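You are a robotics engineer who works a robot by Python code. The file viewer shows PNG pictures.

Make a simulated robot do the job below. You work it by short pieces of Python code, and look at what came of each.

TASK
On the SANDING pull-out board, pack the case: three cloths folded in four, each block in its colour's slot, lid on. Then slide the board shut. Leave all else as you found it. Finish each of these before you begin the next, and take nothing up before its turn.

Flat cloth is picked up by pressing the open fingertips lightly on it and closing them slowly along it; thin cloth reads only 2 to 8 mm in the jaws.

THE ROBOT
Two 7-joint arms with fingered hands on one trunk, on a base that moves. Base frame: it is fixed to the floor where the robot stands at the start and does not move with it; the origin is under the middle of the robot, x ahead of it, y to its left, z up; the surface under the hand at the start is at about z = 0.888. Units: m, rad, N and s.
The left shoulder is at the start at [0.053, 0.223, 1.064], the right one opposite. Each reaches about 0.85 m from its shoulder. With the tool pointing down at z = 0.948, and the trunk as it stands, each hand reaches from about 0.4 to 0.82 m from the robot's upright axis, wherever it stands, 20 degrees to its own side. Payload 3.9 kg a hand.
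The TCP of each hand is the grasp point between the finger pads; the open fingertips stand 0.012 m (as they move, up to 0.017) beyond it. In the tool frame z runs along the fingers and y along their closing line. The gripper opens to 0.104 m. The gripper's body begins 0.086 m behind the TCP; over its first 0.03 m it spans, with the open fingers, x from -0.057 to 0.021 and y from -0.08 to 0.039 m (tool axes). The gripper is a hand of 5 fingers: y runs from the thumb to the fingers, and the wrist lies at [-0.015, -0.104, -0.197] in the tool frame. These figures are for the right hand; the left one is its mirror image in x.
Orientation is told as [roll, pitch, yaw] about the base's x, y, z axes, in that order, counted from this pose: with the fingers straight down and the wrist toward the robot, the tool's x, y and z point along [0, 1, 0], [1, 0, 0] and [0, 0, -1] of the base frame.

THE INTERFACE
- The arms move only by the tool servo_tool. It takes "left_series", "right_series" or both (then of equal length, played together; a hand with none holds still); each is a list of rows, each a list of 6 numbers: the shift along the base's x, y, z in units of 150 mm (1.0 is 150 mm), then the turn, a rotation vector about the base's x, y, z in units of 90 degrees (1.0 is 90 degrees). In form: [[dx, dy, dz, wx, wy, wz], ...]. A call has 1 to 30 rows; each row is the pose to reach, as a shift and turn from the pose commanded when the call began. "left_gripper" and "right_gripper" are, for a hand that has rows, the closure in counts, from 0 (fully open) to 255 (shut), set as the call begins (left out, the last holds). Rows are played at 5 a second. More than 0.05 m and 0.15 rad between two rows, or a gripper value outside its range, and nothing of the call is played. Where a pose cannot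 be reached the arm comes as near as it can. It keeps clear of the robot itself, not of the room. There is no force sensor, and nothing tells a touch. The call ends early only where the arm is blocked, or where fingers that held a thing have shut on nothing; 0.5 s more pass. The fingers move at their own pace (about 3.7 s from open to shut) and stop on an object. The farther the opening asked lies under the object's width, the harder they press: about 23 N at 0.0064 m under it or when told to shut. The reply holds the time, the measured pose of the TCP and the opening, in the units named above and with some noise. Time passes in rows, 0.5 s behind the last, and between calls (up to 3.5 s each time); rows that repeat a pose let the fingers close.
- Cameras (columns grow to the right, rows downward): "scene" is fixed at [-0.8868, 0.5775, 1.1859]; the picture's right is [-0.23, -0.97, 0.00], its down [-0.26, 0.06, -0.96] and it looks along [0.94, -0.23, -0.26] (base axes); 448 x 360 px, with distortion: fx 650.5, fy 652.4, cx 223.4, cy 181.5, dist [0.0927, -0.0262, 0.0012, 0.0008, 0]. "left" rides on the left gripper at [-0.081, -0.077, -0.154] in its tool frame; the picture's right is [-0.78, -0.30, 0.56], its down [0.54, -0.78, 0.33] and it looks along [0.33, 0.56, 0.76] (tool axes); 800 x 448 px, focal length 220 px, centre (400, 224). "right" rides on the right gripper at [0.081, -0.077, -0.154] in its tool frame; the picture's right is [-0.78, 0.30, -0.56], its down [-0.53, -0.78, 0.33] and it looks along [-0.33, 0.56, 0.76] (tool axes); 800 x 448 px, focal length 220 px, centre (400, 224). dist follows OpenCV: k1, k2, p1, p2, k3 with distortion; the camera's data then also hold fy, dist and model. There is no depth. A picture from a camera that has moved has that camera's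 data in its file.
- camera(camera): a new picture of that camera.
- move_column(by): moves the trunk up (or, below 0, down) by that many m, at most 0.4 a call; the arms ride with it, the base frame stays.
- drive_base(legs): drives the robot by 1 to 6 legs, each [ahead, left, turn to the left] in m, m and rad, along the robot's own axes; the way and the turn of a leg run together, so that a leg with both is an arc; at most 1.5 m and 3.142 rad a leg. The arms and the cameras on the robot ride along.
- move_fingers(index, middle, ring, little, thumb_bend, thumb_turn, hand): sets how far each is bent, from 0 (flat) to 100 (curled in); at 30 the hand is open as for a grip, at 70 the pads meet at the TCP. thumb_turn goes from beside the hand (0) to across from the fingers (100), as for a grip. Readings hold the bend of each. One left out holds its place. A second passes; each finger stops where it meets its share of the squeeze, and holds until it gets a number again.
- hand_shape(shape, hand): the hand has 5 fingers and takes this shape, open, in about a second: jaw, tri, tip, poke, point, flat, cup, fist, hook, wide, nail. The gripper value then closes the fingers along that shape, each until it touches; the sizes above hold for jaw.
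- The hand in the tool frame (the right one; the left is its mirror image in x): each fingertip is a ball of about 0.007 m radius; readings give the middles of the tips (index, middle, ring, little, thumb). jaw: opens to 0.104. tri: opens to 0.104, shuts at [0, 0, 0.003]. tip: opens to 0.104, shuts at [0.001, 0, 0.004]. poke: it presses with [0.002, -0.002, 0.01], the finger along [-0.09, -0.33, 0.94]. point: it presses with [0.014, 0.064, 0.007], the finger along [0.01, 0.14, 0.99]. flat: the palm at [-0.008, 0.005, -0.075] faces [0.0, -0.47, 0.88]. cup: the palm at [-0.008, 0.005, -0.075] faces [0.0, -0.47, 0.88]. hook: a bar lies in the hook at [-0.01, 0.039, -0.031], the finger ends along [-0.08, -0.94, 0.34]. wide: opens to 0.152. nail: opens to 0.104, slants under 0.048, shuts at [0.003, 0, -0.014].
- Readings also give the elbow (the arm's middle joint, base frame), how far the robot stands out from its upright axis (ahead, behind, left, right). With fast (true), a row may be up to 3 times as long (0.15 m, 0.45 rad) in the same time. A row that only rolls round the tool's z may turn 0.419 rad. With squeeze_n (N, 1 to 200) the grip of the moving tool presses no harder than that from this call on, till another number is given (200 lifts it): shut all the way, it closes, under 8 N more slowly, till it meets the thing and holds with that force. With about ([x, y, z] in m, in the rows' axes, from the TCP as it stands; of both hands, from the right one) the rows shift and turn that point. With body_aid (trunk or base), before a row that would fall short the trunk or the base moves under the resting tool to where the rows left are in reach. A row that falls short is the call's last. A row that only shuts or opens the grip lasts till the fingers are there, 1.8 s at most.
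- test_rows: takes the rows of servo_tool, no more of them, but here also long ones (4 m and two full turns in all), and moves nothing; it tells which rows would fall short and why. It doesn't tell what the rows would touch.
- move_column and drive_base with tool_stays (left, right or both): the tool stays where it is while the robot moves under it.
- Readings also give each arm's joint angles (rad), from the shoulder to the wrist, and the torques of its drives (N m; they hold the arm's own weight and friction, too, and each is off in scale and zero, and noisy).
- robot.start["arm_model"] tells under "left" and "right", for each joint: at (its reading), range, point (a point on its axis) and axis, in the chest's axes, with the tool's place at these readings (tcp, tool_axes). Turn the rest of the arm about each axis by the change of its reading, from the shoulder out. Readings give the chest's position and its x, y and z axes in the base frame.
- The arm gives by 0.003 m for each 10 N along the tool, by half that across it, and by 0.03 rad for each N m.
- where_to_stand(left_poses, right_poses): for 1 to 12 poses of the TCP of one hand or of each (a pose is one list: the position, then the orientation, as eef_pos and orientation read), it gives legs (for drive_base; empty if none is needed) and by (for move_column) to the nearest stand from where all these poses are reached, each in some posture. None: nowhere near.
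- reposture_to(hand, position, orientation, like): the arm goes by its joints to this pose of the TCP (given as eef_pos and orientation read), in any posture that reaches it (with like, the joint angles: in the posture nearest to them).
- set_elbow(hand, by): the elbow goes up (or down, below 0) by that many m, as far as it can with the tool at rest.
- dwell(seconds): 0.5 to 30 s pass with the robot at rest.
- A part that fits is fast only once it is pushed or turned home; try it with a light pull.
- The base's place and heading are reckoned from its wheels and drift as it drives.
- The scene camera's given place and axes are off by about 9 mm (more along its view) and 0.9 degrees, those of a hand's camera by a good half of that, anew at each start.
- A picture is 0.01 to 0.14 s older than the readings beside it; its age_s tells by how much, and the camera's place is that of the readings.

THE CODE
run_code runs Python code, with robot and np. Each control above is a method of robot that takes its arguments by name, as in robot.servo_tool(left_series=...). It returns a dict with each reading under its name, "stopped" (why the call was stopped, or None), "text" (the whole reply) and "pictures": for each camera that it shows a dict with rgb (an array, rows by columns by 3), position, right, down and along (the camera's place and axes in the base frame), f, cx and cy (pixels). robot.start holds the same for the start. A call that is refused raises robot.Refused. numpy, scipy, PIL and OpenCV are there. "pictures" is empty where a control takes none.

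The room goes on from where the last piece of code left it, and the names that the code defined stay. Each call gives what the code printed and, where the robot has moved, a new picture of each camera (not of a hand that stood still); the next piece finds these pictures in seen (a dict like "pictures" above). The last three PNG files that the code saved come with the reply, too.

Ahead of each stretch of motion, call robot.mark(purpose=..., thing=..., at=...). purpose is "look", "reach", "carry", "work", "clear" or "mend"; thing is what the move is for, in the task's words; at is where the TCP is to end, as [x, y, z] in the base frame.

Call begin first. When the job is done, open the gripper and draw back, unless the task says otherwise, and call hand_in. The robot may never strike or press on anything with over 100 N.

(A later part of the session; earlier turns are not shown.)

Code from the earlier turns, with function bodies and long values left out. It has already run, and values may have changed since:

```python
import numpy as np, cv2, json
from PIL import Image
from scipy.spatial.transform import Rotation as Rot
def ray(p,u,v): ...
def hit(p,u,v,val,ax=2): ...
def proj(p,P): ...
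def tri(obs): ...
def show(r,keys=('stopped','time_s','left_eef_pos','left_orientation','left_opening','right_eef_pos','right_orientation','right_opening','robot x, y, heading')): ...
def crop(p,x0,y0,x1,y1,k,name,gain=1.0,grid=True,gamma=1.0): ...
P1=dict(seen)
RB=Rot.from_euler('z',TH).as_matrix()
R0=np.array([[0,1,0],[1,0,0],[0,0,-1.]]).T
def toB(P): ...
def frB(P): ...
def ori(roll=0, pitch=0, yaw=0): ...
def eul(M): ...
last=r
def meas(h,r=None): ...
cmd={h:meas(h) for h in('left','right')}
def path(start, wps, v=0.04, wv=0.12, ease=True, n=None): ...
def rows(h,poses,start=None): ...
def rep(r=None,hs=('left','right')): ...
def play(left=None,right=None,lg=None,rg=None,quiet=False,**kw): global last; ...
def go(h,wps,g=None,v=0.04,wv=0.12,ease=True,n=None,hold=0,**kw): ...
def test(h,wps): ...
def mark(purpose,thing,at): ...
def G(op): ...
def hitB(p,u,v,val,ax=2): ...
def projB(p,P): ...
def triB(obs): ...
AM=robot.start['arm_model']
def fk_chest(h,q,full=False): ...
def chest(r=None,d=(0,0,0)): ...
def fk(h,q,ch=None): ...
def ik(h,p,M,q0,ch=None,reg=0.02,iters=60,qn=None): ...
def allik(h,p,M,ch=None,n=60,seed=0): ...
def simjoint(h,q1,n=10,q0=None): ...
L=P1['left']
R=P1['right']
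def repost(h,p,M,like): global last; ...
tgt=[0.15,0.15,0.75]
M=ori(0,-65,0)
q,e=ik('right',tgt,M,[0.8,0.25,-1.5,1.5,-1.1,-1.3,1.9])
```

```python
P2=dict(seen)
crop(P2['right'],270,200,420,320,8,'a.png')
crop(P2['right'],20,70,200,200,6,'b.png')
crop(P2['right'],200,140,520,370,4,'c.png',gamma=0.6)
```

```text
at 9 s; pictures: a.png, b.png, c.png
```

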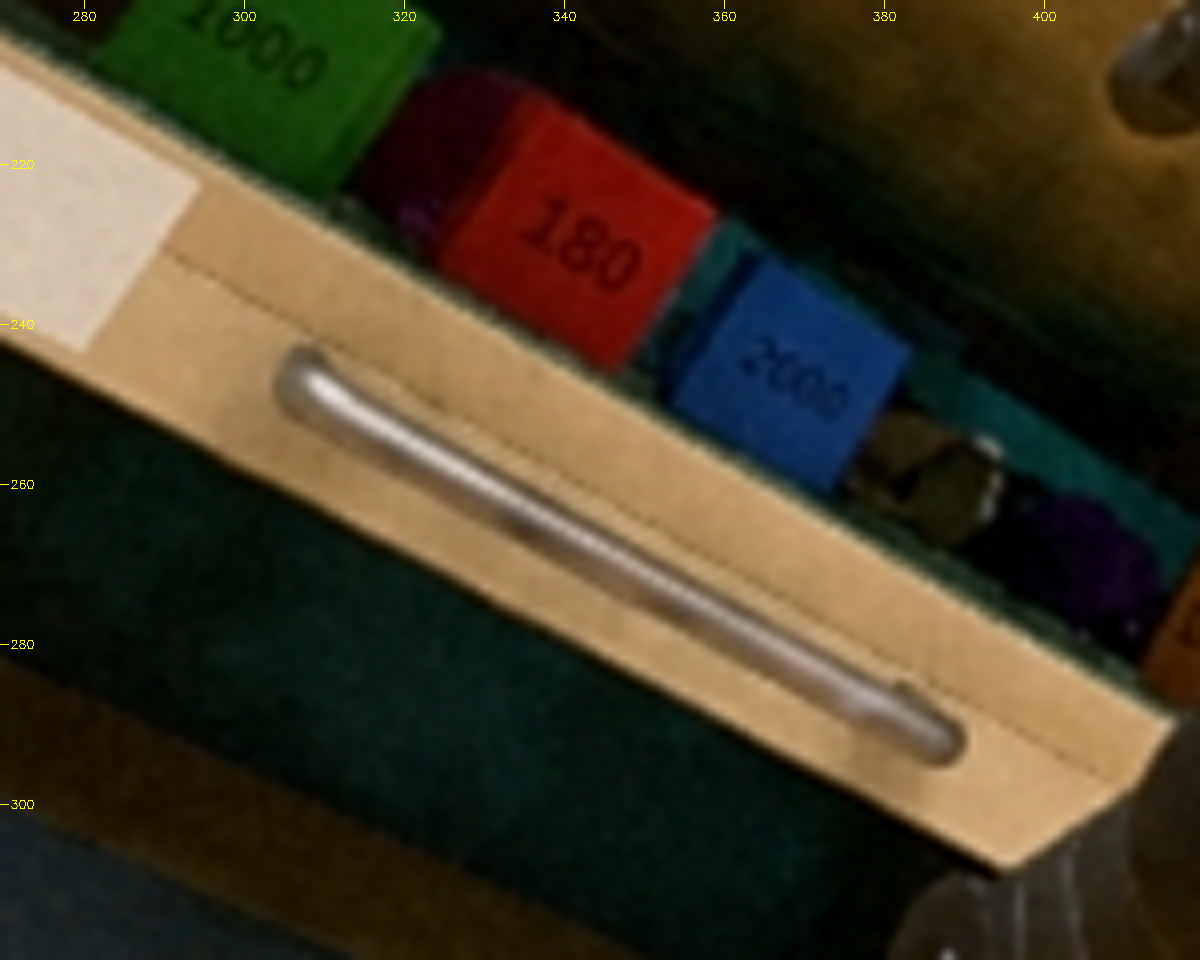

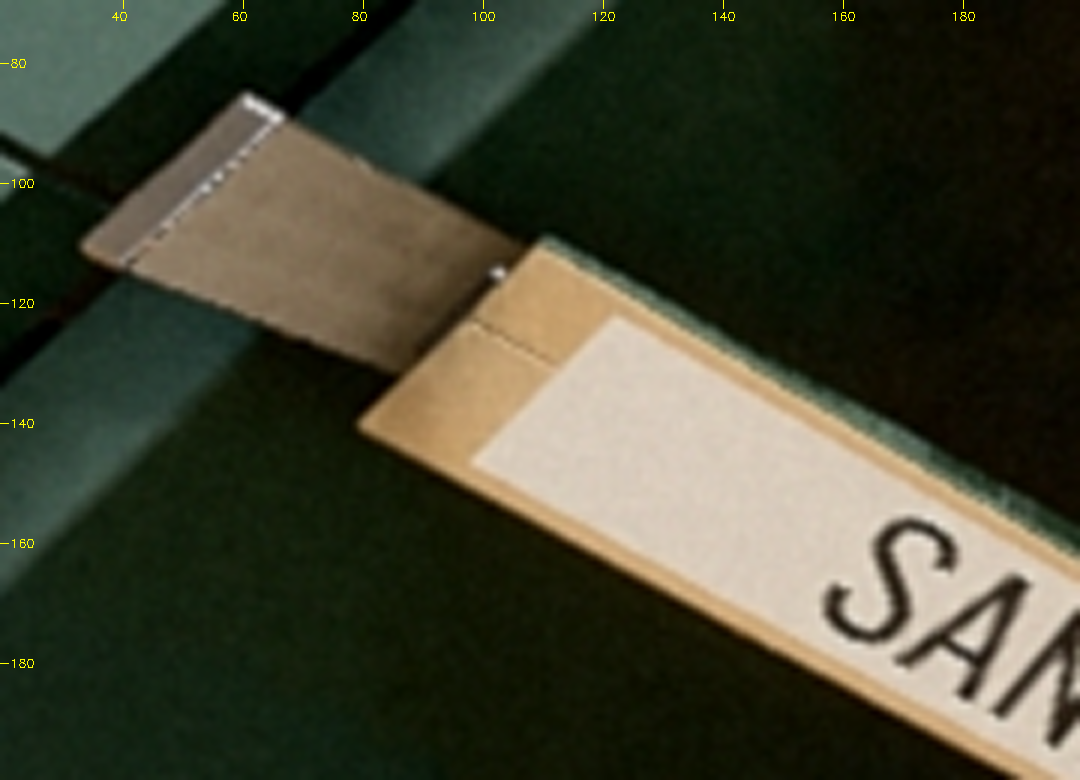

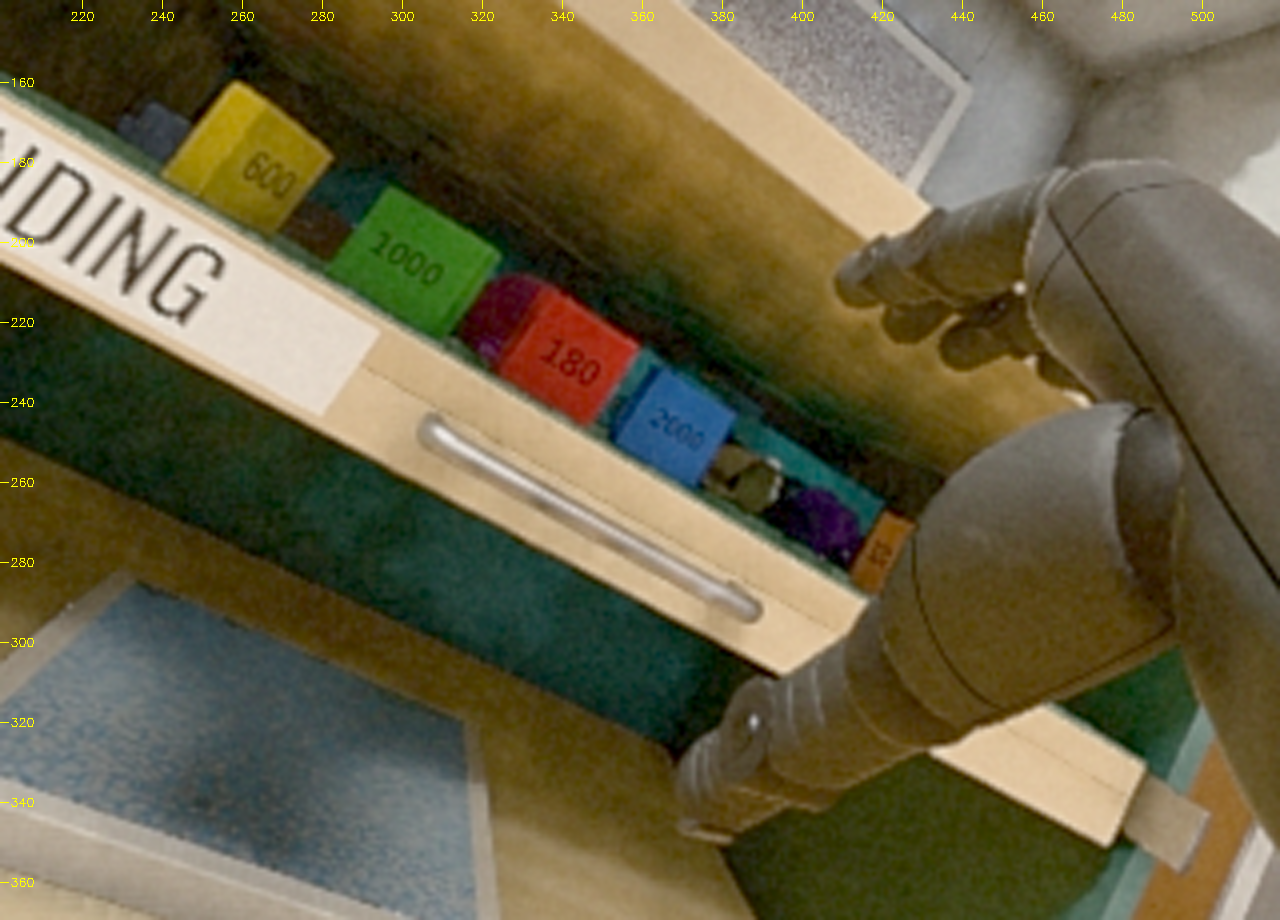

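```python
R2=P2['right'];R=P1['right'];L=P1['left']
o={'hl_bend':[(R2,307.5,248),(R,389,191.5),(L,521.5,64.5)],
'hl_root':[(R2,307.5,245.5),(R,392.5,183),(L,513,60)],
'hr_bend':[(R2,387,292),(L,592,8.5)],
'hr_root':[(R2,381,287.5),(L,581,6)],
'lab_tl':[(R2,122.5,122),(R,295,99.5),(L,419.5,129)],
'lab_bl':[(R2,97.8,146.3),(R,291.5,111.5),(L,425.5,138.5)],
'lab_tr':[(R2,294.8,222.3),(R,385.5,170),(L,497,64)],
'lab_br':[(R2,279.8,243.5),(R,378,177.5),(L,501,77)],
'c_bl':[(R2,79,140.3),(R,284,109)],
'rail_t':[(R2,63.5,87),(R,269.5,97.3)],
}
for k,x in o.items(): print(k,triB(x),triB(x[:2]))
print(hitB(R2,485.5,331,0.345,0),hitB(R2,477,351,0.345,0),hitB(R2,109,111,0.345,0))
M=ori(0,-65,0)
test('right',[([0.25,0.155,0.71],M),([0.315,0.155,0.696],M),([0.2,0.155,0.696],M),([0.1,0.155,0.696],M),([0.0,0.155,0.696],M),([-0.05,0.155,0.696],M),([-0.1,0.155,0.696],M),([-0.15,0.155,0.696],M)])
M2=ori(0,-40,0)
test('right',[([0.25,0.155,0.71],M),([0.315,0.155,0.696],M),([0.2,0.155,0.696],M),([0.1,0.155,0.696],ori(0,-50,0)),([0.0,0.155,0.696],M2),([-0.05,0.155,0.696],M2),([-0.1,0.155,0.696],M2),([-0.15,0.155,0.696],M2)])
```

```text
hl_bend (array([0.3013, 0.2134, 0.707 ]), array([1.4, 1.2, 1.9])) (array([0.304 , 0.2127, 0.7078]), array([0.5, 0.3]))
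hl_root (array([0.3292, 0.2142, 0.7069]), array([1.6, 0.7, 1.8])) (array([0.3307, 0.2133, 0.7079]), array([0.7, 0.4]))
hr_bend (array([0.2922, 0.0802, 0.7085]), array([0.5, 0.7])) (array([0.2922, 0.0802, 0.7085]), array([0.5, 0.7]))
hr_root (array([0.3195, 0.0803, 0.7071]), array([0.5, 0.7])) (array([0.3195, 0.0803, 0.7071]), array([0.5, 0.7]))
lab_tl (array([0.3307, 0.4554, 0.7269]), array([4.3, 1.3, 2.2])) (array([0.3299, 0.4526, 0.7293]), array([0.3, 0.1]))
lab_bl (array([0.3337, 0.4577, 0.6906]), array([4.4, 1.6, 2.4])) (array([0.3343, 0.4556, 0.6932]), array([0.3, 0.1]))
lab_tr (array([0.3291, 0.2468, 0.7264]), array([1.9, 0.7, 2.2])) (array([0.3297, 0.2456, 0.7278]), array([0.5, 0.4]))
lab_br (array([0.3301, 0.2462, 0.6912]), array([1.4, 1. , 1.7])) (array([0.3323, 0.2455, 0.6921]), array([0.3, 0.2]))
c_bl (array([0.331 , 0.468 , 0.6901]), array([0.2, 0. ])) (array([0.331 , 0.468 , 0.6901]), array([0.2, 0. ]))
rail_t (array([0.2951, 0.4779, 0.7315]), array([0.8, 0.3])) (array([0.2951, 0.4779, 0.7315]), array([0.8, 0.3]))
[ 0.345  -0.1967  0.7287] [ 0.345  -0.1986  0.6836] [0.345  0.4767 0.7319]
every row is in reach
right fingertips at the last pose, as now bent (base frame): [[-0.171, 0.108, 0.748], [-0.164, 0.092, 0.748], [-0.161, 0.075, 0.75], [-0.173, 0.055, 0.756], [-0.216, 0.084, 0.642]]
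right hand would fall short: row 8 (row 8: the arm would meet the robot's body; short by 0.023 m and 0.0 rad; the last pose is in reach with the trunk moved by 0.1 m; with body_aid the robot looks for a place from which the rows are in reach)
right fingertips at the last pose, as now bent (base frame): [[-0.153, 0.114, 0.731], [-0.146, 0.099, 0.731], [-0.142, 0.082, 0.734], [-0.15, 0.063, 0.748], [-0.236, 0.077, 0.657]]
at 9 s; pictures: scene
```

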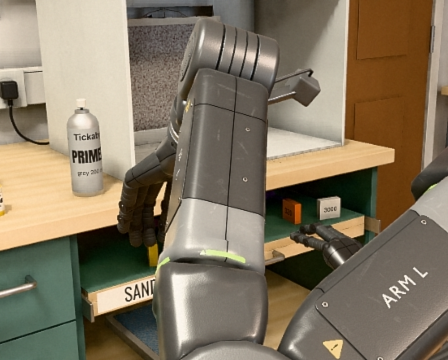

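```python
def tipsB(h,r=None):
    r=r or last;p,M=meas(h,r);return p+np.array(r[h+'_fingertips'])@M.T
print(projB(R2,tipsB('right')))
M=ori(0,-68,0)
r=go('right',[([0.27,0.158,0.714],M)],g=G(0.045),v=0.03)
P3=r['pictures']
print(P3.keys())
print(projB(P3['right'],tipsB('right')),r['right_fingertips'])
crop(P3['right'],220,160,480,360,4,'a.png')
```

```text
[[412.5021 211.0051]
 [425.1525 219.8853]
 [438.9701 227.0252]
 [463.1377 231.1893]
 [375.085  339.114 ]]
TEXT: ["right joints allow a turn about the tool's z of: [1.047, -2.269]"]
t 10.2 stopped: None
  right [0.2707 0.1574 0.7145] [  0.2 -67.5   0.2] open 0.0443 err [ 0.7 -0.6  0.5] elbow [-0.12  -0.071  0.832] 
     q [0.925, 0.038, -1.463, 0.885, -1.225, -1.152, 2.199] tq [11.32, -1.98, 2.42, 4.34, -0.82, -0.8, -0.2]
dict_keys([])
Traceback (most recent call last):
  File "code12", line 9, in <module>
    print(projB(P3['right'],tipsB('right')),r['right_fingertips'])
                ~~^^^^^^^^^
KeyError: 'right'
at 10 s; pictures: scene, right
```

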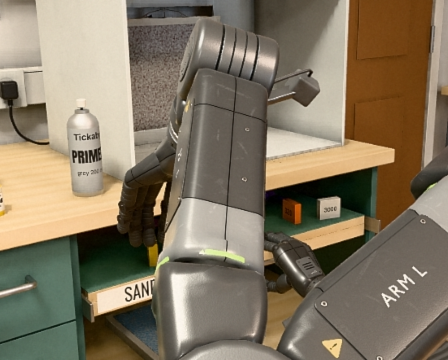

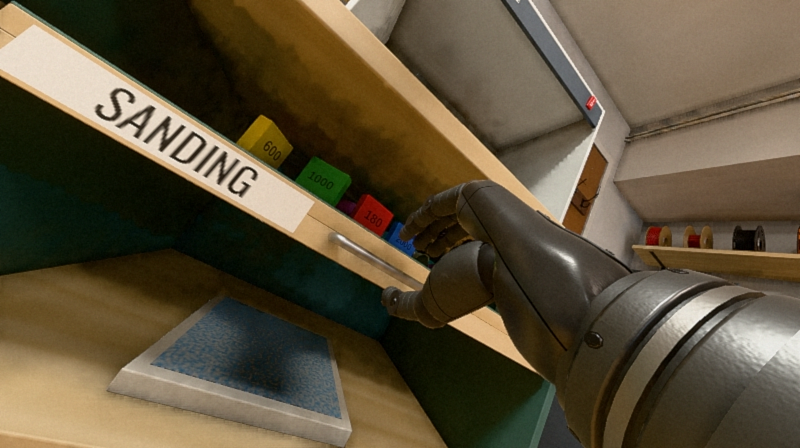

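```python
P3=dict(seen);R3=P3['right']
print(projB(R3,tipsB('right')),last['right_fingertips'])
crop(R3,280,180,450,330,7,'a.png')
crop(R3,0,0,100,100,7,'b.png')
```

```text
[[404.1889 234.3108]
 [417.4928 243.471 ]
 [432.2862 250.686 ]
 [453.7047 253.9475]
 [388.197  299.9533]] [[0.0055, 0.0298, 0.0036], [-0.0113, 0.03, 0.0042], [-0.027, 0.0299, 0.0002], [-0.0429, 0.032, -0.0122], [-0.0001, -0.0304, 0.0029]]
at 10 s; pictures: a.png, b.png
```

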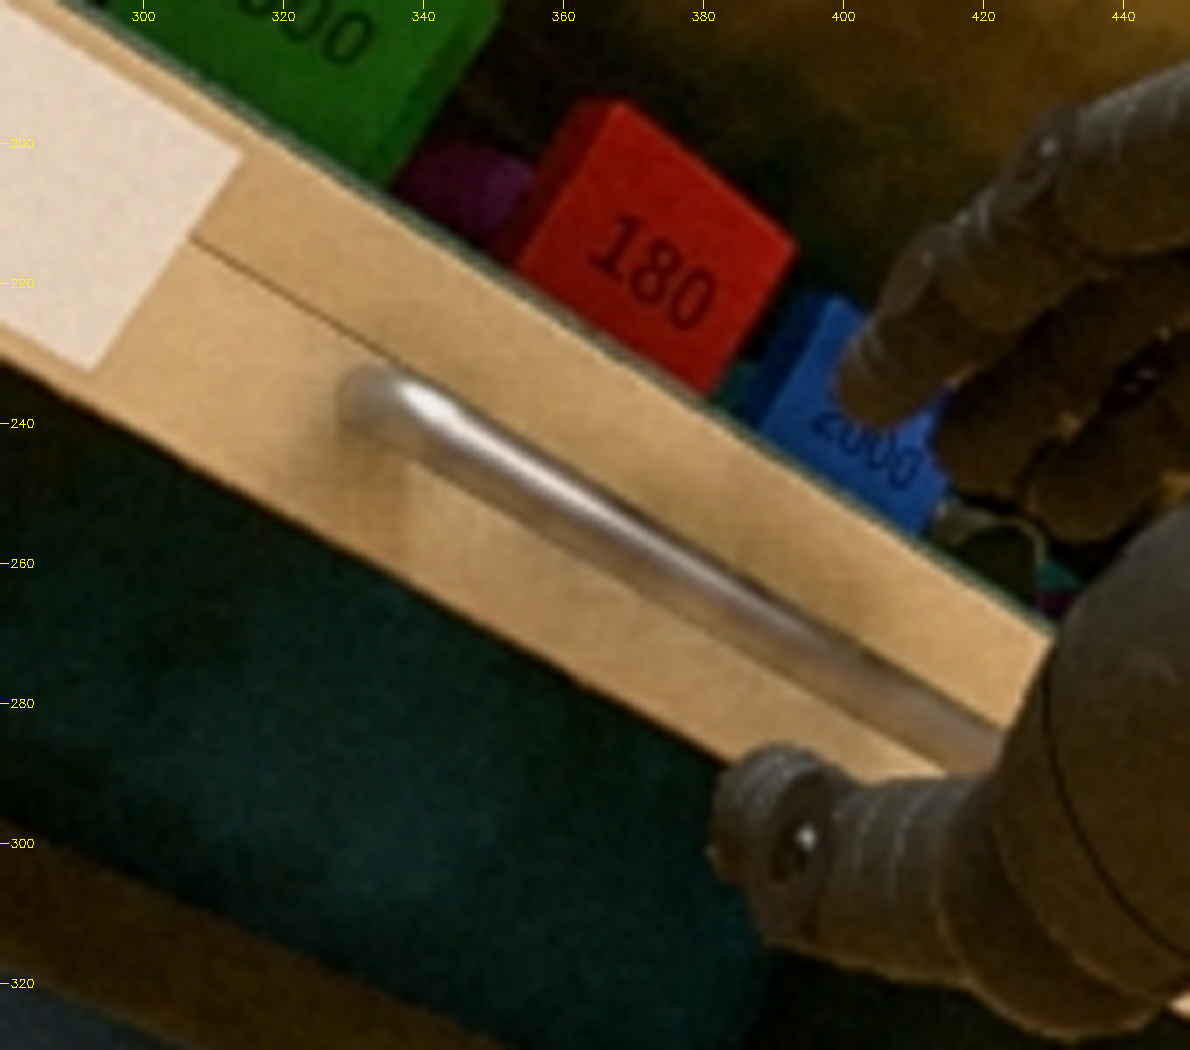

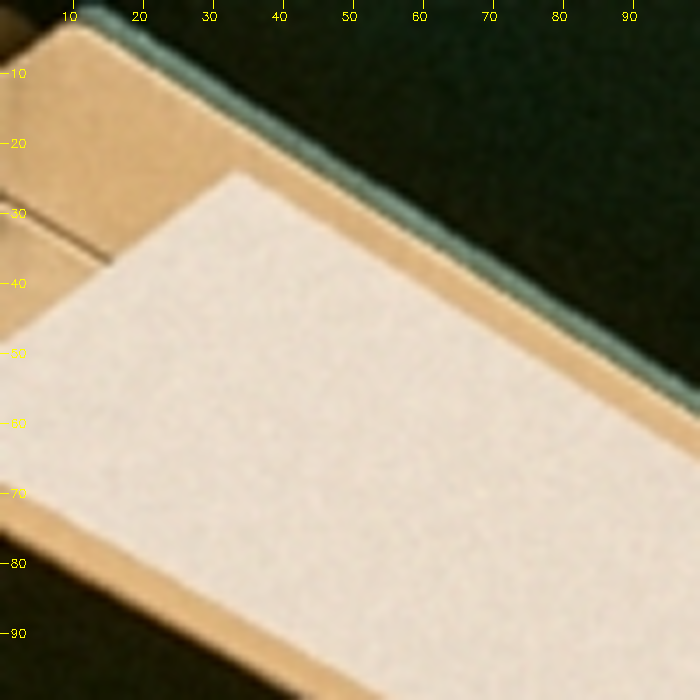

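```python
o['hl_bend'].append((R3,338.5,237.5));o['hl_root'].append((R3,332.5,237));o['lab_tl'].append((R3,33.8,23.7));o['lab_tr'].append((R3,314.5,201.5));o['lab_br'].append((R3,292.3,232.7))
for k in ('hl_bend','hl_root','lab_tl','lab_tr','lab_br'):
    x=o[k];print(k,triB([x[0],x[1],x[3]]),triB([x[0],x[3]]))
for u in (0.295,0.301,0.307):print(hitB(R3,400,276,u,0),hitB(R2,345,269.5,u,0))
print(hitB(R,400,200.5,0.708),hitB(L,555,40.5,0.708))
```

```text
hl_bend (array([0.3035, 0.2117, 0.7081]), array([0.4, 0.8, 2.5])) (array([0.293 , 0.2119, 0.7087]), array([0.8, 1.2]))
hl_root (array([0.3314, 0.2125, 0.7073]), array([0.6, 0.7, 1.6])) (array([0.335 , 0.2113, 0.7073]), array([0.6, 0.9]))
lab_tl (array([0.3305, 0.4526, 0.7291]), array([0.2, 0.3, 2. ])) (array([0.3333, 0.4544, 0.7293]), array([0.1, 0.3]))
lab_tr (array([0.3301, 0.245 , 0.7276]), array([0.3, 0.6, 1.1])) (array([0.333 , 0.2445, 0.7278]), array([0.3, 0.5]))
lab_br (array([0.3327, 0.2452, 0.6917]), array([0.3, 0.3, 0.8])) (array([0.3381, 0.245 , 0.6913]), array([0.3, 0.4]))
[0.295  0.1417 0.7064] [0.295  0.154  0.7076]
[0.301  0.1388 0.7065] [0.301  0.1525 0.7069]
[0.307  0.1358 0.7066] [0.307  0.151  0.7062]
[0.3015 0.1817 0.708 ] [0.2879 0.1516 0.708 ]
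at 10 s; pictures: none, as the robot has not moved
```

```python
M=ori(0,-68,0)
r=go('right',[([0.307,0.158,0.7045],M)],g=G(0.028),v=0.015)
r=play(right=[cmd['right']]*2,rg=255,squeeze_n=25)
print(r['right_fingertips'])
```

```text
TEXT: ["right joints allow a turn about the tool's z of: [0.175, -2.094]"]
t 11.6 stopped: None
  right [0.3074 0.1573 0.7049] [  0.2 -67.5   0.1] open 0.0284 err [ 0.4 -0.7  0.4] elbow [-0.111 -0.025  0.847] 
     q [0.977, -0.105, -1.48, 0.543, -1.272, -1.073, 2.398] tq [12.69, -3.32, 1.44, 2.75, -0.83, -0.83, -0.11]
TEXT: ["right joints allow a turn about the tool's z of: [0.175, -2.094]"]
t 13.5 stopped: None
  right [0.309  0.1561 0.7031] [ -1.2 -67.6   1.1] open 0.0 err [ 2.  -1.9 -1.4] elbow [-0.112 -0.022  0.848] 
     q [0.979, -0.113, -1.484, 0.52, -1.278, -1.073, 2.405] tq [14.08, -4.53, 1.4, 4.85, -1.41, -1.61, 0.26]
[[0.0103, 0.0009, 0.002], [-0.0112, 0.0006, 0.0007], [-0.0279, 0.0005, 0.0001], [-0.0419, 0.0061, -0.012], [0.0009, -0.0082, 0.0018]]
at 13 s; pictures: scene, right
```

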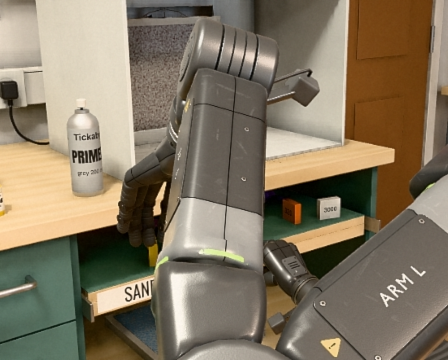

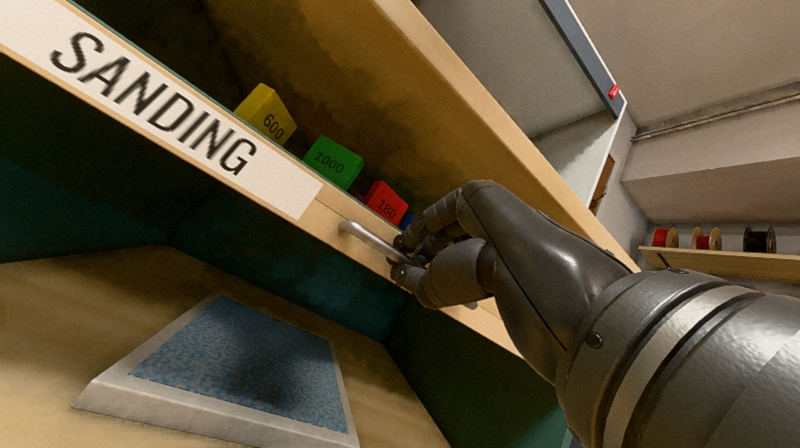

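```python
mark('work','SANDING pull-out board',[0.08,0.158,0.7045])
us=[0.304,0.298,0.289,0.277,0.262,0.245,0.227,0.209,0.191,0.173,0.155,0.138,0.122,0.108,0.097,0.089,0.085]
r=play(right=[(np.array([u,0.158,0.7045]),M) for u in us])
print(r['right_fingertips'])
pl=robot.camera(camera='left')['pictures']['left'];Image.fromarray(pl['rgb']).save('a.png')
```

```text
TEXT: ["right joints allow a turn about the tool's z of: [1.396, -3.316]"]
t 17.3 stopped: None
  right [0.0893 0.1562 0.7026] [ -1.8 -67.7   1.8] open 0.0005 err [ 4.3 -1.8 -1.9] elbow [-0.195 -0.14   0.783] 
     q [0.656, 0.248, -1.559, 1.487, -1.339, -1.471, 1.881] tq [6.27, -3.59, 1.34, 8.57, -2.68, -0.82, 0.21]
[[0.0083, 0.0007, 0.0029], [-0.0102, 0.0007, 0.001], [-0.0279, 0.0005, 0.0001], [-0.0409, 0.0056, -0.012], [0.0009, -0.0082, 0.0018]]
at 17 s; pictures: scene, right, a.png
```

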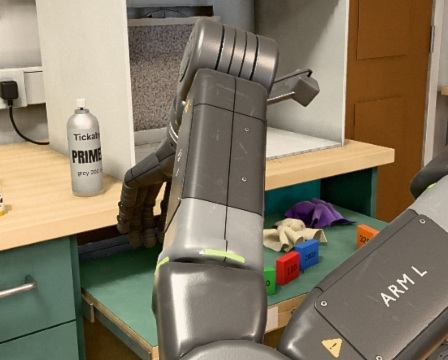

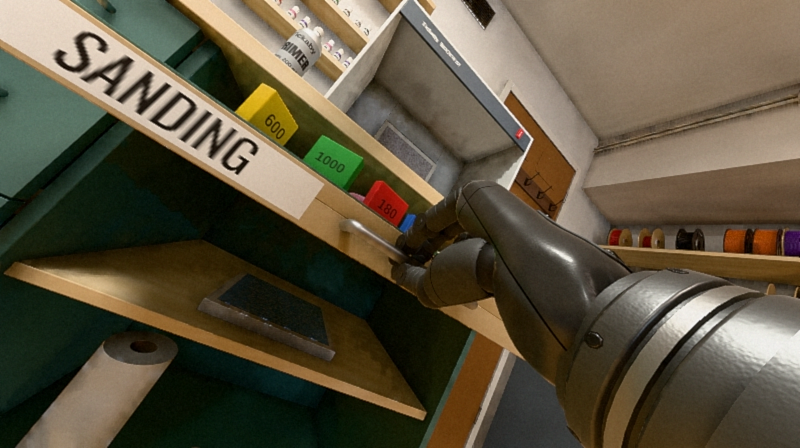

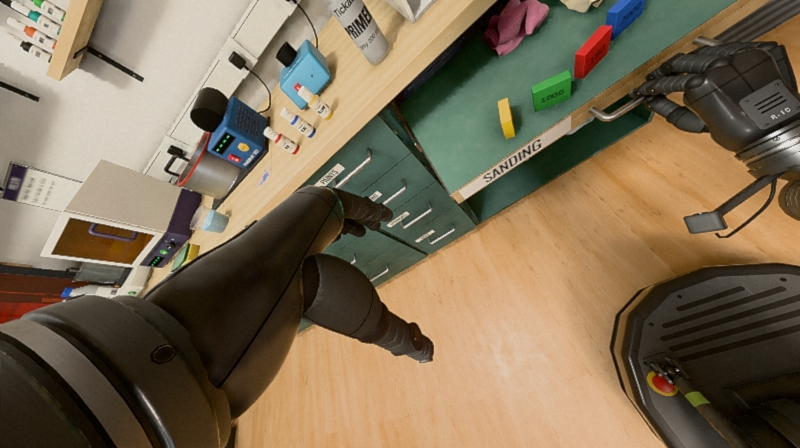

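```python
P4=dict(seen);P4['left']=pl
crop(P4['scene'],250,160,400,300,7,'a.png',gamma=0.7)
crop(pl,380,0,680,210,4,'b.png',gamma=0.6)
S=P4['scene']
print(hitB(S,320,197,0.72),hitB(S,300,204,0.72),hitB(S,315,222,0.72),hitB(S,290,243,0.72))
```

```text
[ 0.5318 -0.2235  0.72  ] [ 0.5144 -0.1435  0.72  ] [ 0.3932 -0.0834  0.72  ] [0.3224 0.0466 0.72  ]
at 17 s; pictures: a.png, b.png
```

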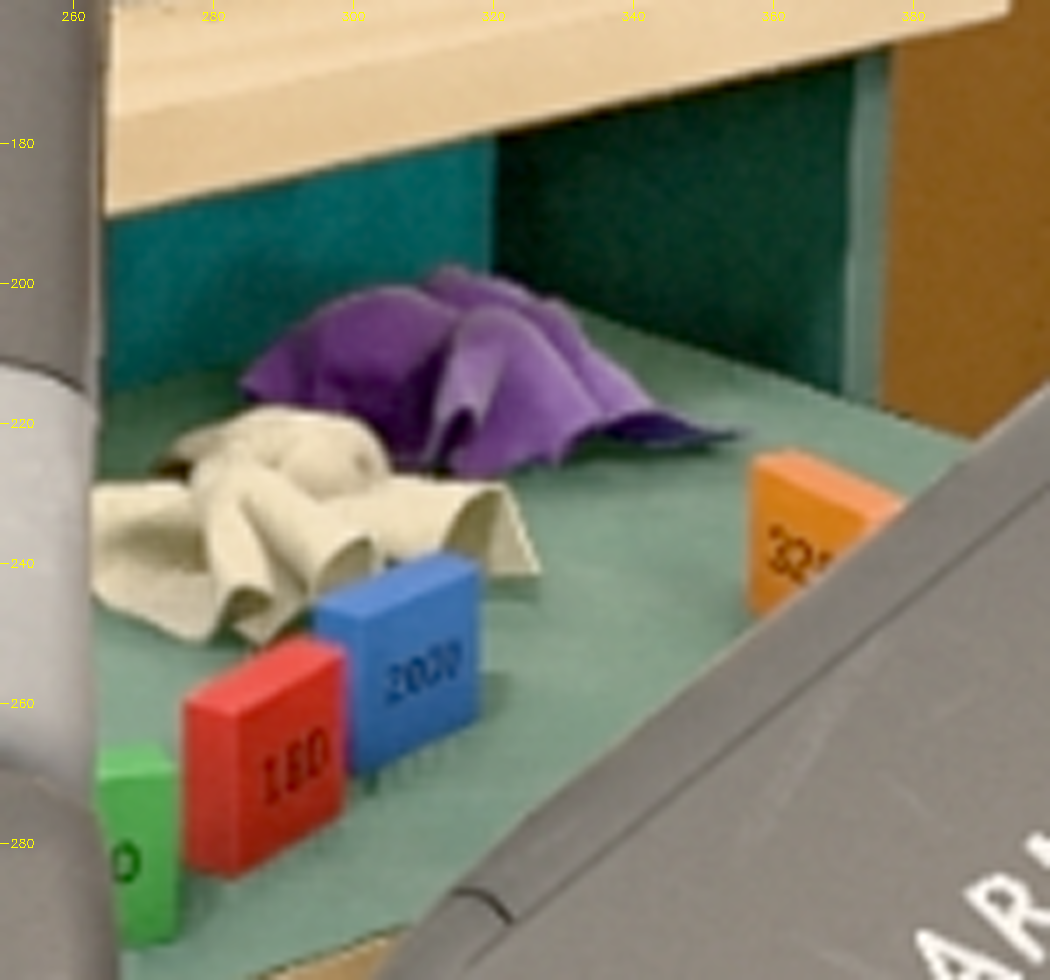

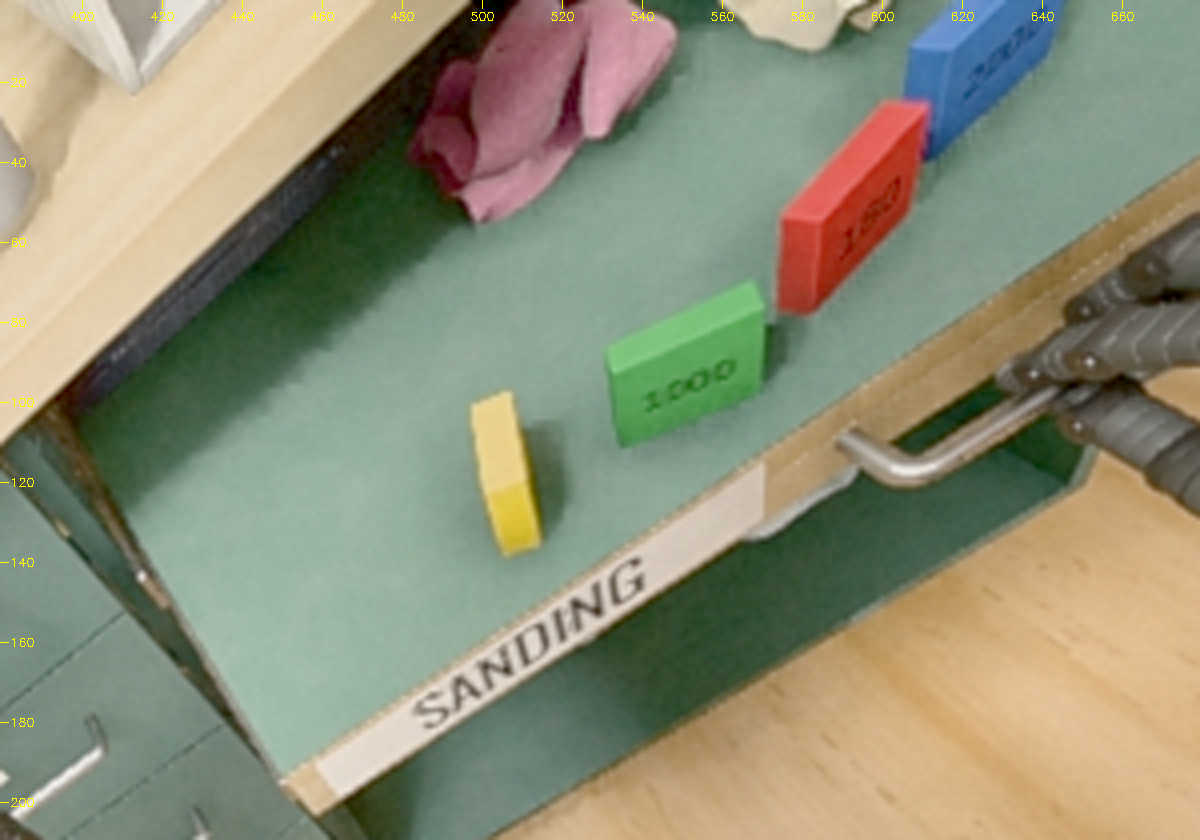

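```python
mark('work','SANDING pull-out board',[-0.10,0.158,0.7045])
b0=np.array(last['robot x, y, heading'])
r=robot.drive_base(legs=[[-0.09,0,0]]);last=r
b1=np.array(r['robot x, y, heading']);print(b0,b1,r['stopped'])
def ride(b0,b1):
    D=Rot.from_euler('z',b1[2]-b0[2]).as_matrix()
    for h in cmd:
        p,M=cmd[h];cmd[h]=(D@(p-toB([b0[0],b0[1],0]))+toB([b1[0],b1[1],0]),D@M)
ride(b0,b1);rep()
p,Mx=cmd['right']
if not r['stopped']:
    r=play(right=[(p+[-d,0,0],Mx) for d in (0.004,0.012,0.024,0.038,0.052,0.065,0.076,0.085,0.09)])
pl=robot.camera(camera='left')['pictures']['left']
```

```text
[-0.4274 -0.0053  0.353 ] [-0.5123 -0.0376  0.352 ] None
t 18.8 stopped: None
  left [-0.1608  0.522   0.9394] [-0.2  0.  -0.2] open 0.1037 err [-1.1  1.   0.3] elbow [-0.461  0.676  0.954] 
     q [-0.152, 1.178, 0.881, 2.443, 1.349, -1.679, 0.546] tq [6.59, 9.24, 6.02, -0.12, -0.31, 0.46, 0.06]
  right [-0.0087  0.1574  0.7025] [ -1.9 -67.7   1.9] open 0.0 err [-2.9  0.6 -2. ] elbow [-0.288 -0.14   0.781] 
     q [0.648, 0.25, -1.564, 1.497, -1.344, -1.48, 1.874] tq [9.97, -3.44, 3.89, 7.05, -2.44, -0.59, 0.22]
TEXT: ["right joints allow a turn about the tool's z of: [1.571, -4.363]"]
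t 21.1 stopped: None
  right [-0.0937  0.1561  0.7021] [ -2.7 -67.7   2.7] open 0.0 err [ 2.2 -0.7 -2.4] elbow [-0.326 -0.152  0.766] 
     q [0.525, 0.286, -1.644, 1.648, -1.464, -1.607, 1.775] tq [2.05, -2.41, 0.31, 8.04, -1.95, -0.43, 0.02]
at 21 s; pictures: scene, right, left
```

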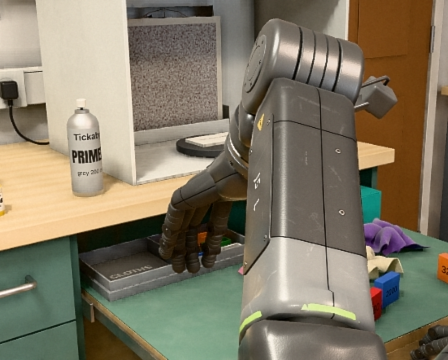

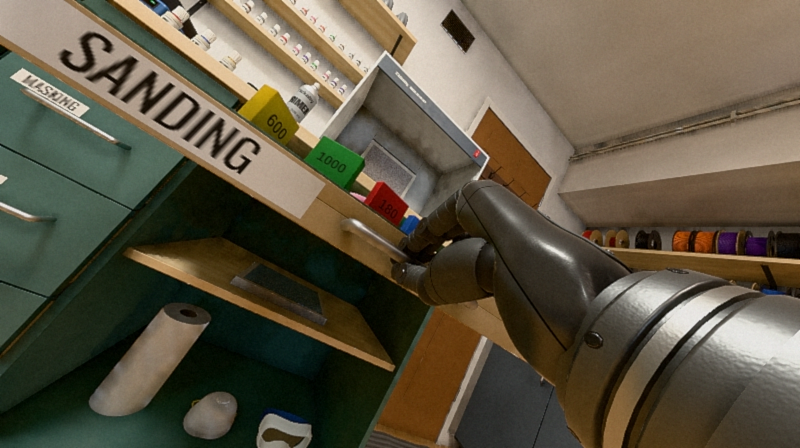

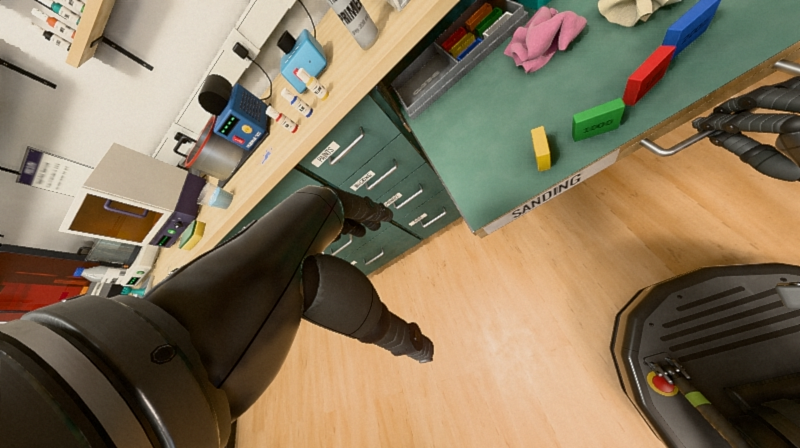

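```python
P5=dict(seen)
print(hitB(P5['left'],408,117,0.731),hitB(P5['left'],527,15,0.731),hitB(P5['left'],476,232,0.731))
mark('work','SANDING pull-out board',[-0.2,0.158,0.7045])
p,Mx=cmd['right']
test('right',[(p+[-d,0,0],Mx) for d in (0.04,0.08,0.12,0.14,0.16,0.18)])
for k in range(4):
    p,Mx=cmd['right']
    r=play(right=[(p+[-d,0,0],Mx) for d in (0.005,0.012,0.019,0.025)])
    e=meas('right')[0][0]-cmd['right'][0][0]
    if r['stopped'] or e>0.007: break
pl=robot.camera(camera='left')['pictures']['left'];Image.fromarray(pl['rgb']).save('a.png')
```

```text
[0.2969 0.4665 0.731 ] [0.2879 0.1482 0.731 ] [-0.0792  0.4727  0.731 ]
every row is in reach
right fingertips at the last pose, as now bent (base frame): [[-0.313, 0.058, 0.703], [-0.31, 0.042, 0.702], [-0.305, 0.025, 0.704], [-0.31, 0.008, 0.713], [-0.316, 0.051, 0.695]]
TEXT: ["right joints allow a turn about the tool's z of: [1.745, -4.363]"]
t 22.3 stopped: None
  right [-0.119   0.1562  0.7022] [ -2.7 -67.8   2.7] open 0.0 err [ 1.8 -0.6 -2.3] elbow [-0.34  -0.153  0.761] 
     q [0.483, 0.291, -1.667, 1.676, -1.51, -1.641, 1.749] tq [2.4, -2.88, -0.16, 7.55, -2.24, -0.17, 0.08]
TEXT: ["right joints allow a turn about the tool's z of: [1.745, -4.189]"]
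t 23.5 stopped: None
  right [-0.1435  0.1563  0.7021] [ -2.6 -67.8   2.6] open 0.0 err [ 2.3 -0.5 -2.4] elbow [-0.349 -0.153  0.759] 
     q [0.456, 0.291, -1.707, 1.695, -1.543, -1.686, 1.73] tq [1.31, -3.19, -0.36, 7.64, -2.09, -0.1, 0.08]
TEXT: ["right joints allow a turn about the tool's z of: [1.396, -4.189]"]
t 24.8 stopped: None
  right [-0.1691  0.1562  0.7021] [ -2.2 -67.8   2.2] open 0.0 err [ 1.8 -0.6 -2.4] elbow [-0.368 -0.154  0.754] 
     q [0.393, 0.293, -1.707, 1.71, -1.606, -1.7, 1.709] tq [0.37, -2.88, -0.37, 7.63, -2.17, 0.0, 0.04]
TEXT: ["right joints allow a turn about the tool's z of: [1.222, -4.014]"]
t 26.0 stopped: None
  right [-0.1939  0.1565  0.7023] [ -2.1 -67.7   2.1] open 0.0 err [ 1.9 -0.3 -2.2] elbow [-0.394 -0.155  0.749] 
     q [0.309, 0.297, -1.682, 1.723, -1.688, -1.684, 1.693] tq [-0.47, -2.82, -0.84, 7.85, -2.16, 0.48, -0.02]
at 26 s; pictures: scene, right, a.png
```

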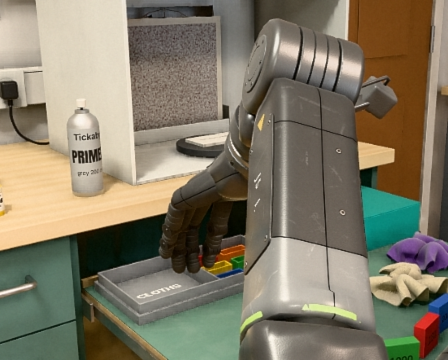

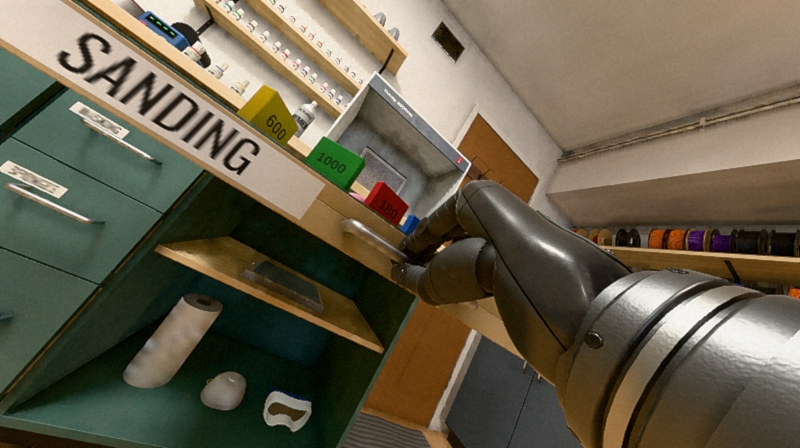

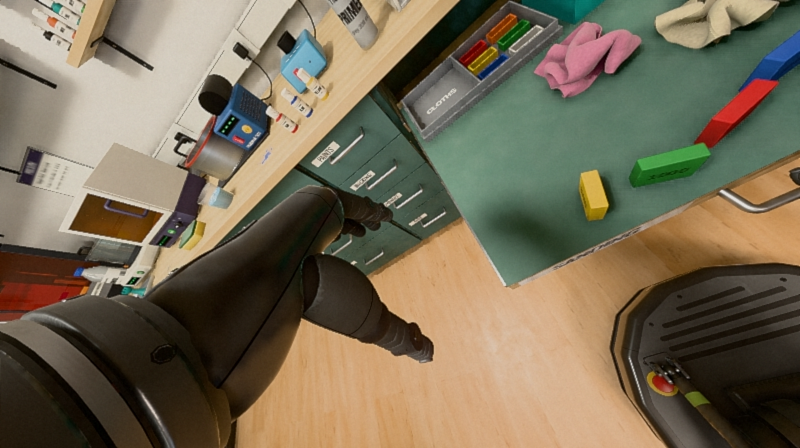

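```python
P6=dict(seen);P6['left']=pl
crop(pl,380,0,600,160,6,'a.png',gamma=0.7)
crop(P6['scene'],70,210,260,340,6,'b.png',gamma=0.7)
for uv in [(424,140),(563,30),(401,101),(506,0)]:print(hitB(pl,*uv,0.731),hitB(pl,*uv,0.75))
```

```text
[0.1863 0.4634 0.731 ] [0.164  0.4622 0.75  ]
[0.1788 0.1484 0.731 ] [0.1569 0.1638 0.75  ]
[0.3766 0.4591 0.731 ] [0.3442 0.4582 0.75  ]
[0.3878 0.1351 0.731 ] [0.3549 0.1512 0.75  ]
at 26 s; pictures: a.png, b.png
```

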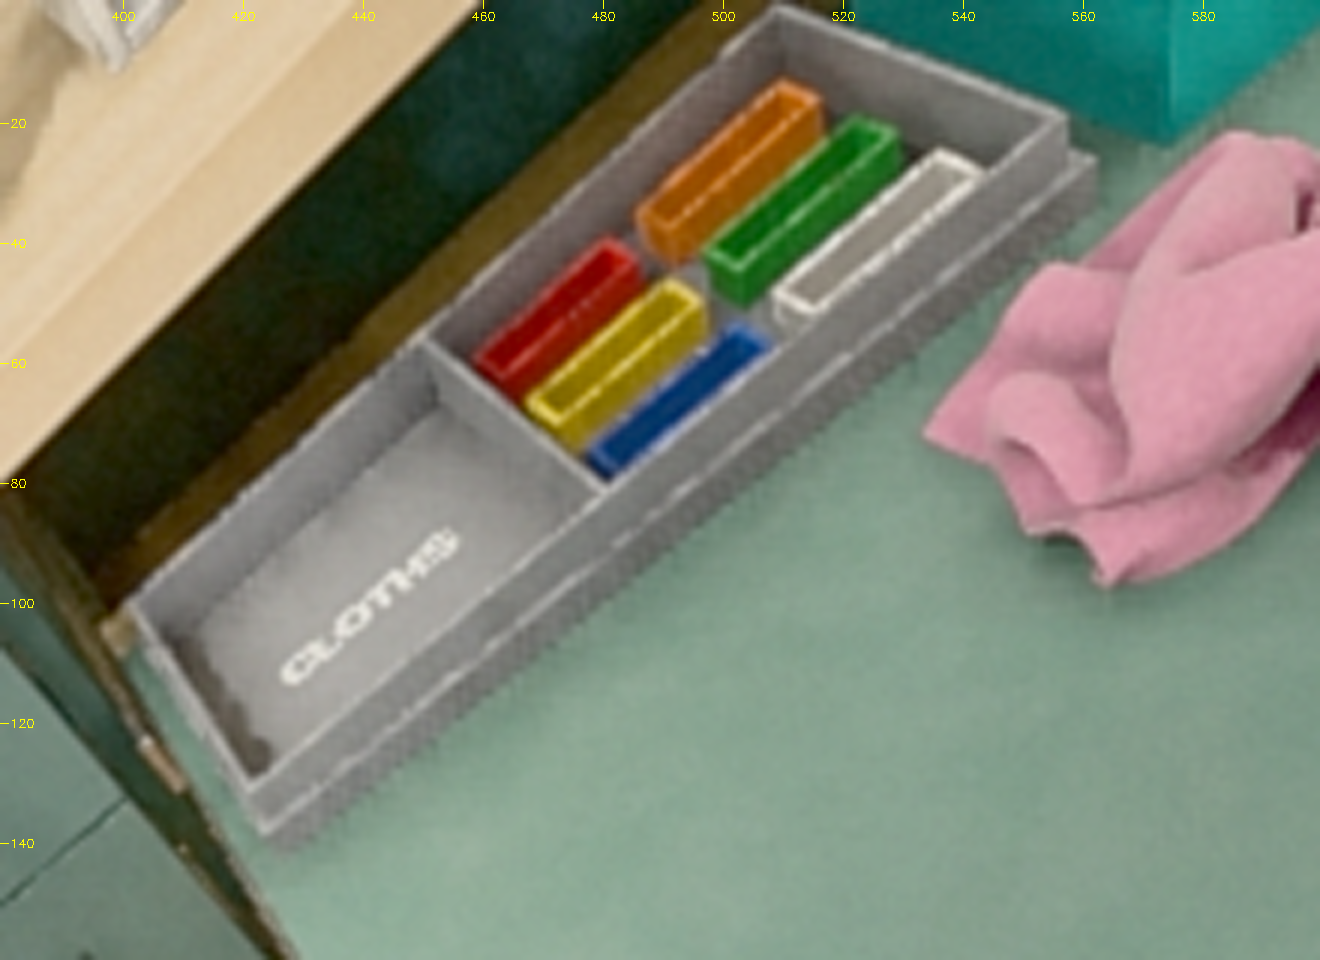

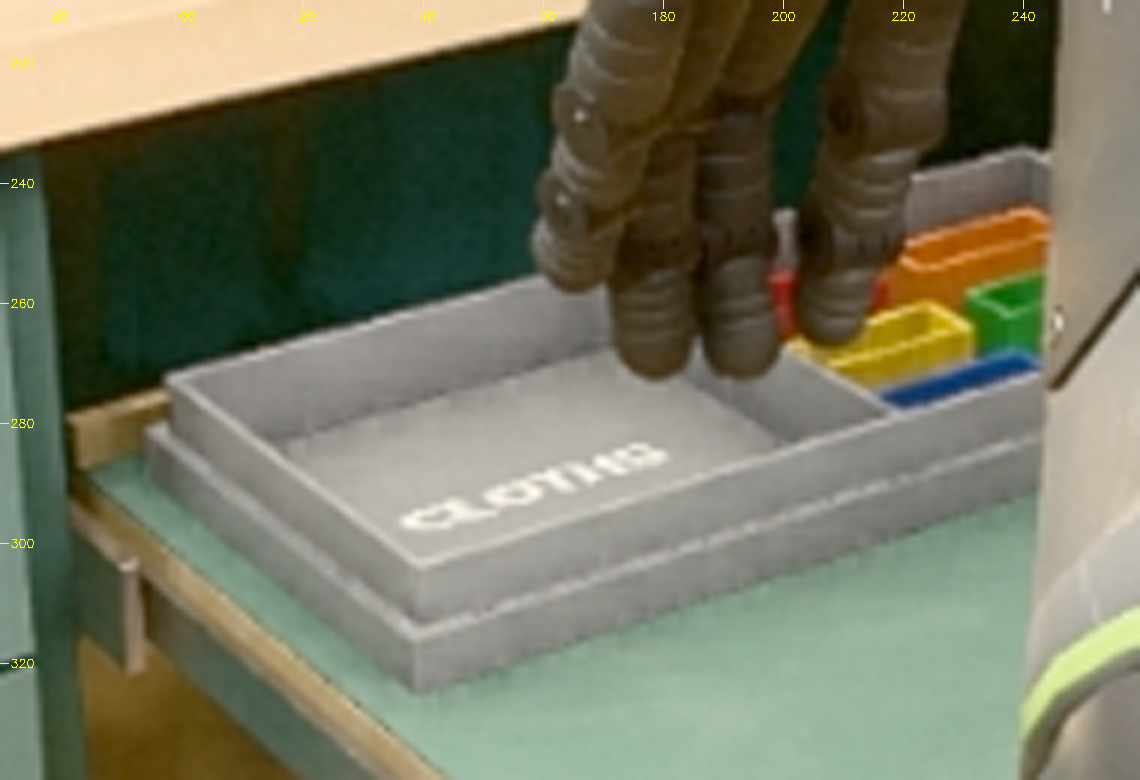

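```python
mark('work','SANDING pull-out board',[-0.27,0.158,0.7045])
for k in range(4):
    p,Mx=cmd['right']
    r=play(right=[(p+[-d,0,0],Mx) for d in (0.005,0.012,0.019)])
    e=meas('right')[0][0]-cmd['right'][0][0]
    if r['stopped'] or e>0.006: break
pl=robot.camera(camera='left')['pictures']['left'];Image.fromarray(pl['rgb']).save('a.png')
```

```text
TEXT: ["right joints allow a turn about the tool's z of: [0.873, -3.84]"]
t 26.9 stopped: None
  right [-0.2129  0.1562  0.7024] [ -2.  -67.8   2. ] open 0.0 err [ 1.9 -0.6 -2.1] elbow [-0.404 -0.155  0.747] 
     q [0.276, 0.297, -1.7, 1.726, -1.726, -1.709, 1.682] tq [-1.26, -2.99, -1.09, 7.69, -2.19, 0.23, 0.06]
TEXT: ["right joints allow a turn about the tool's z of: [0.698, -2.269]"]
t 27.9 stopped: None
  right [-0.2318  0.1563  0.7023] [ -1.9 -67.8   1.9] open 0.0 err [ 2.1 -0.6 -2.2] elbow [-0.421 -0.155  0.746] 
     q [0.225, 0.295, -1.7, 1.723, -1.775, -1.714, 1.677] tq [-1.77, -3.77, -1.76, 7.27, -2.19, 0.5, 0.05]
TEXT: ["right joints allow a turn about the tool's z of: [0.349, -0.349]"]
t 29.1 stopped: None
  right [-0.2464  0.1562  0.7023] [ -1.8 -67.8   1.8] open 0.0 err [ 6.4 -0.7 -2.2] elbow [-0.436 -0.155  0.746] 
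     q [0.175, 0.295, -1.688, 1.717, -1.824, -1.712, 1.679] tq [-5.01, -2.06, -3.9, 7.29, -2.38, 0.3, 0.03]
at 29 s; pictures: scene, right, a.png
```

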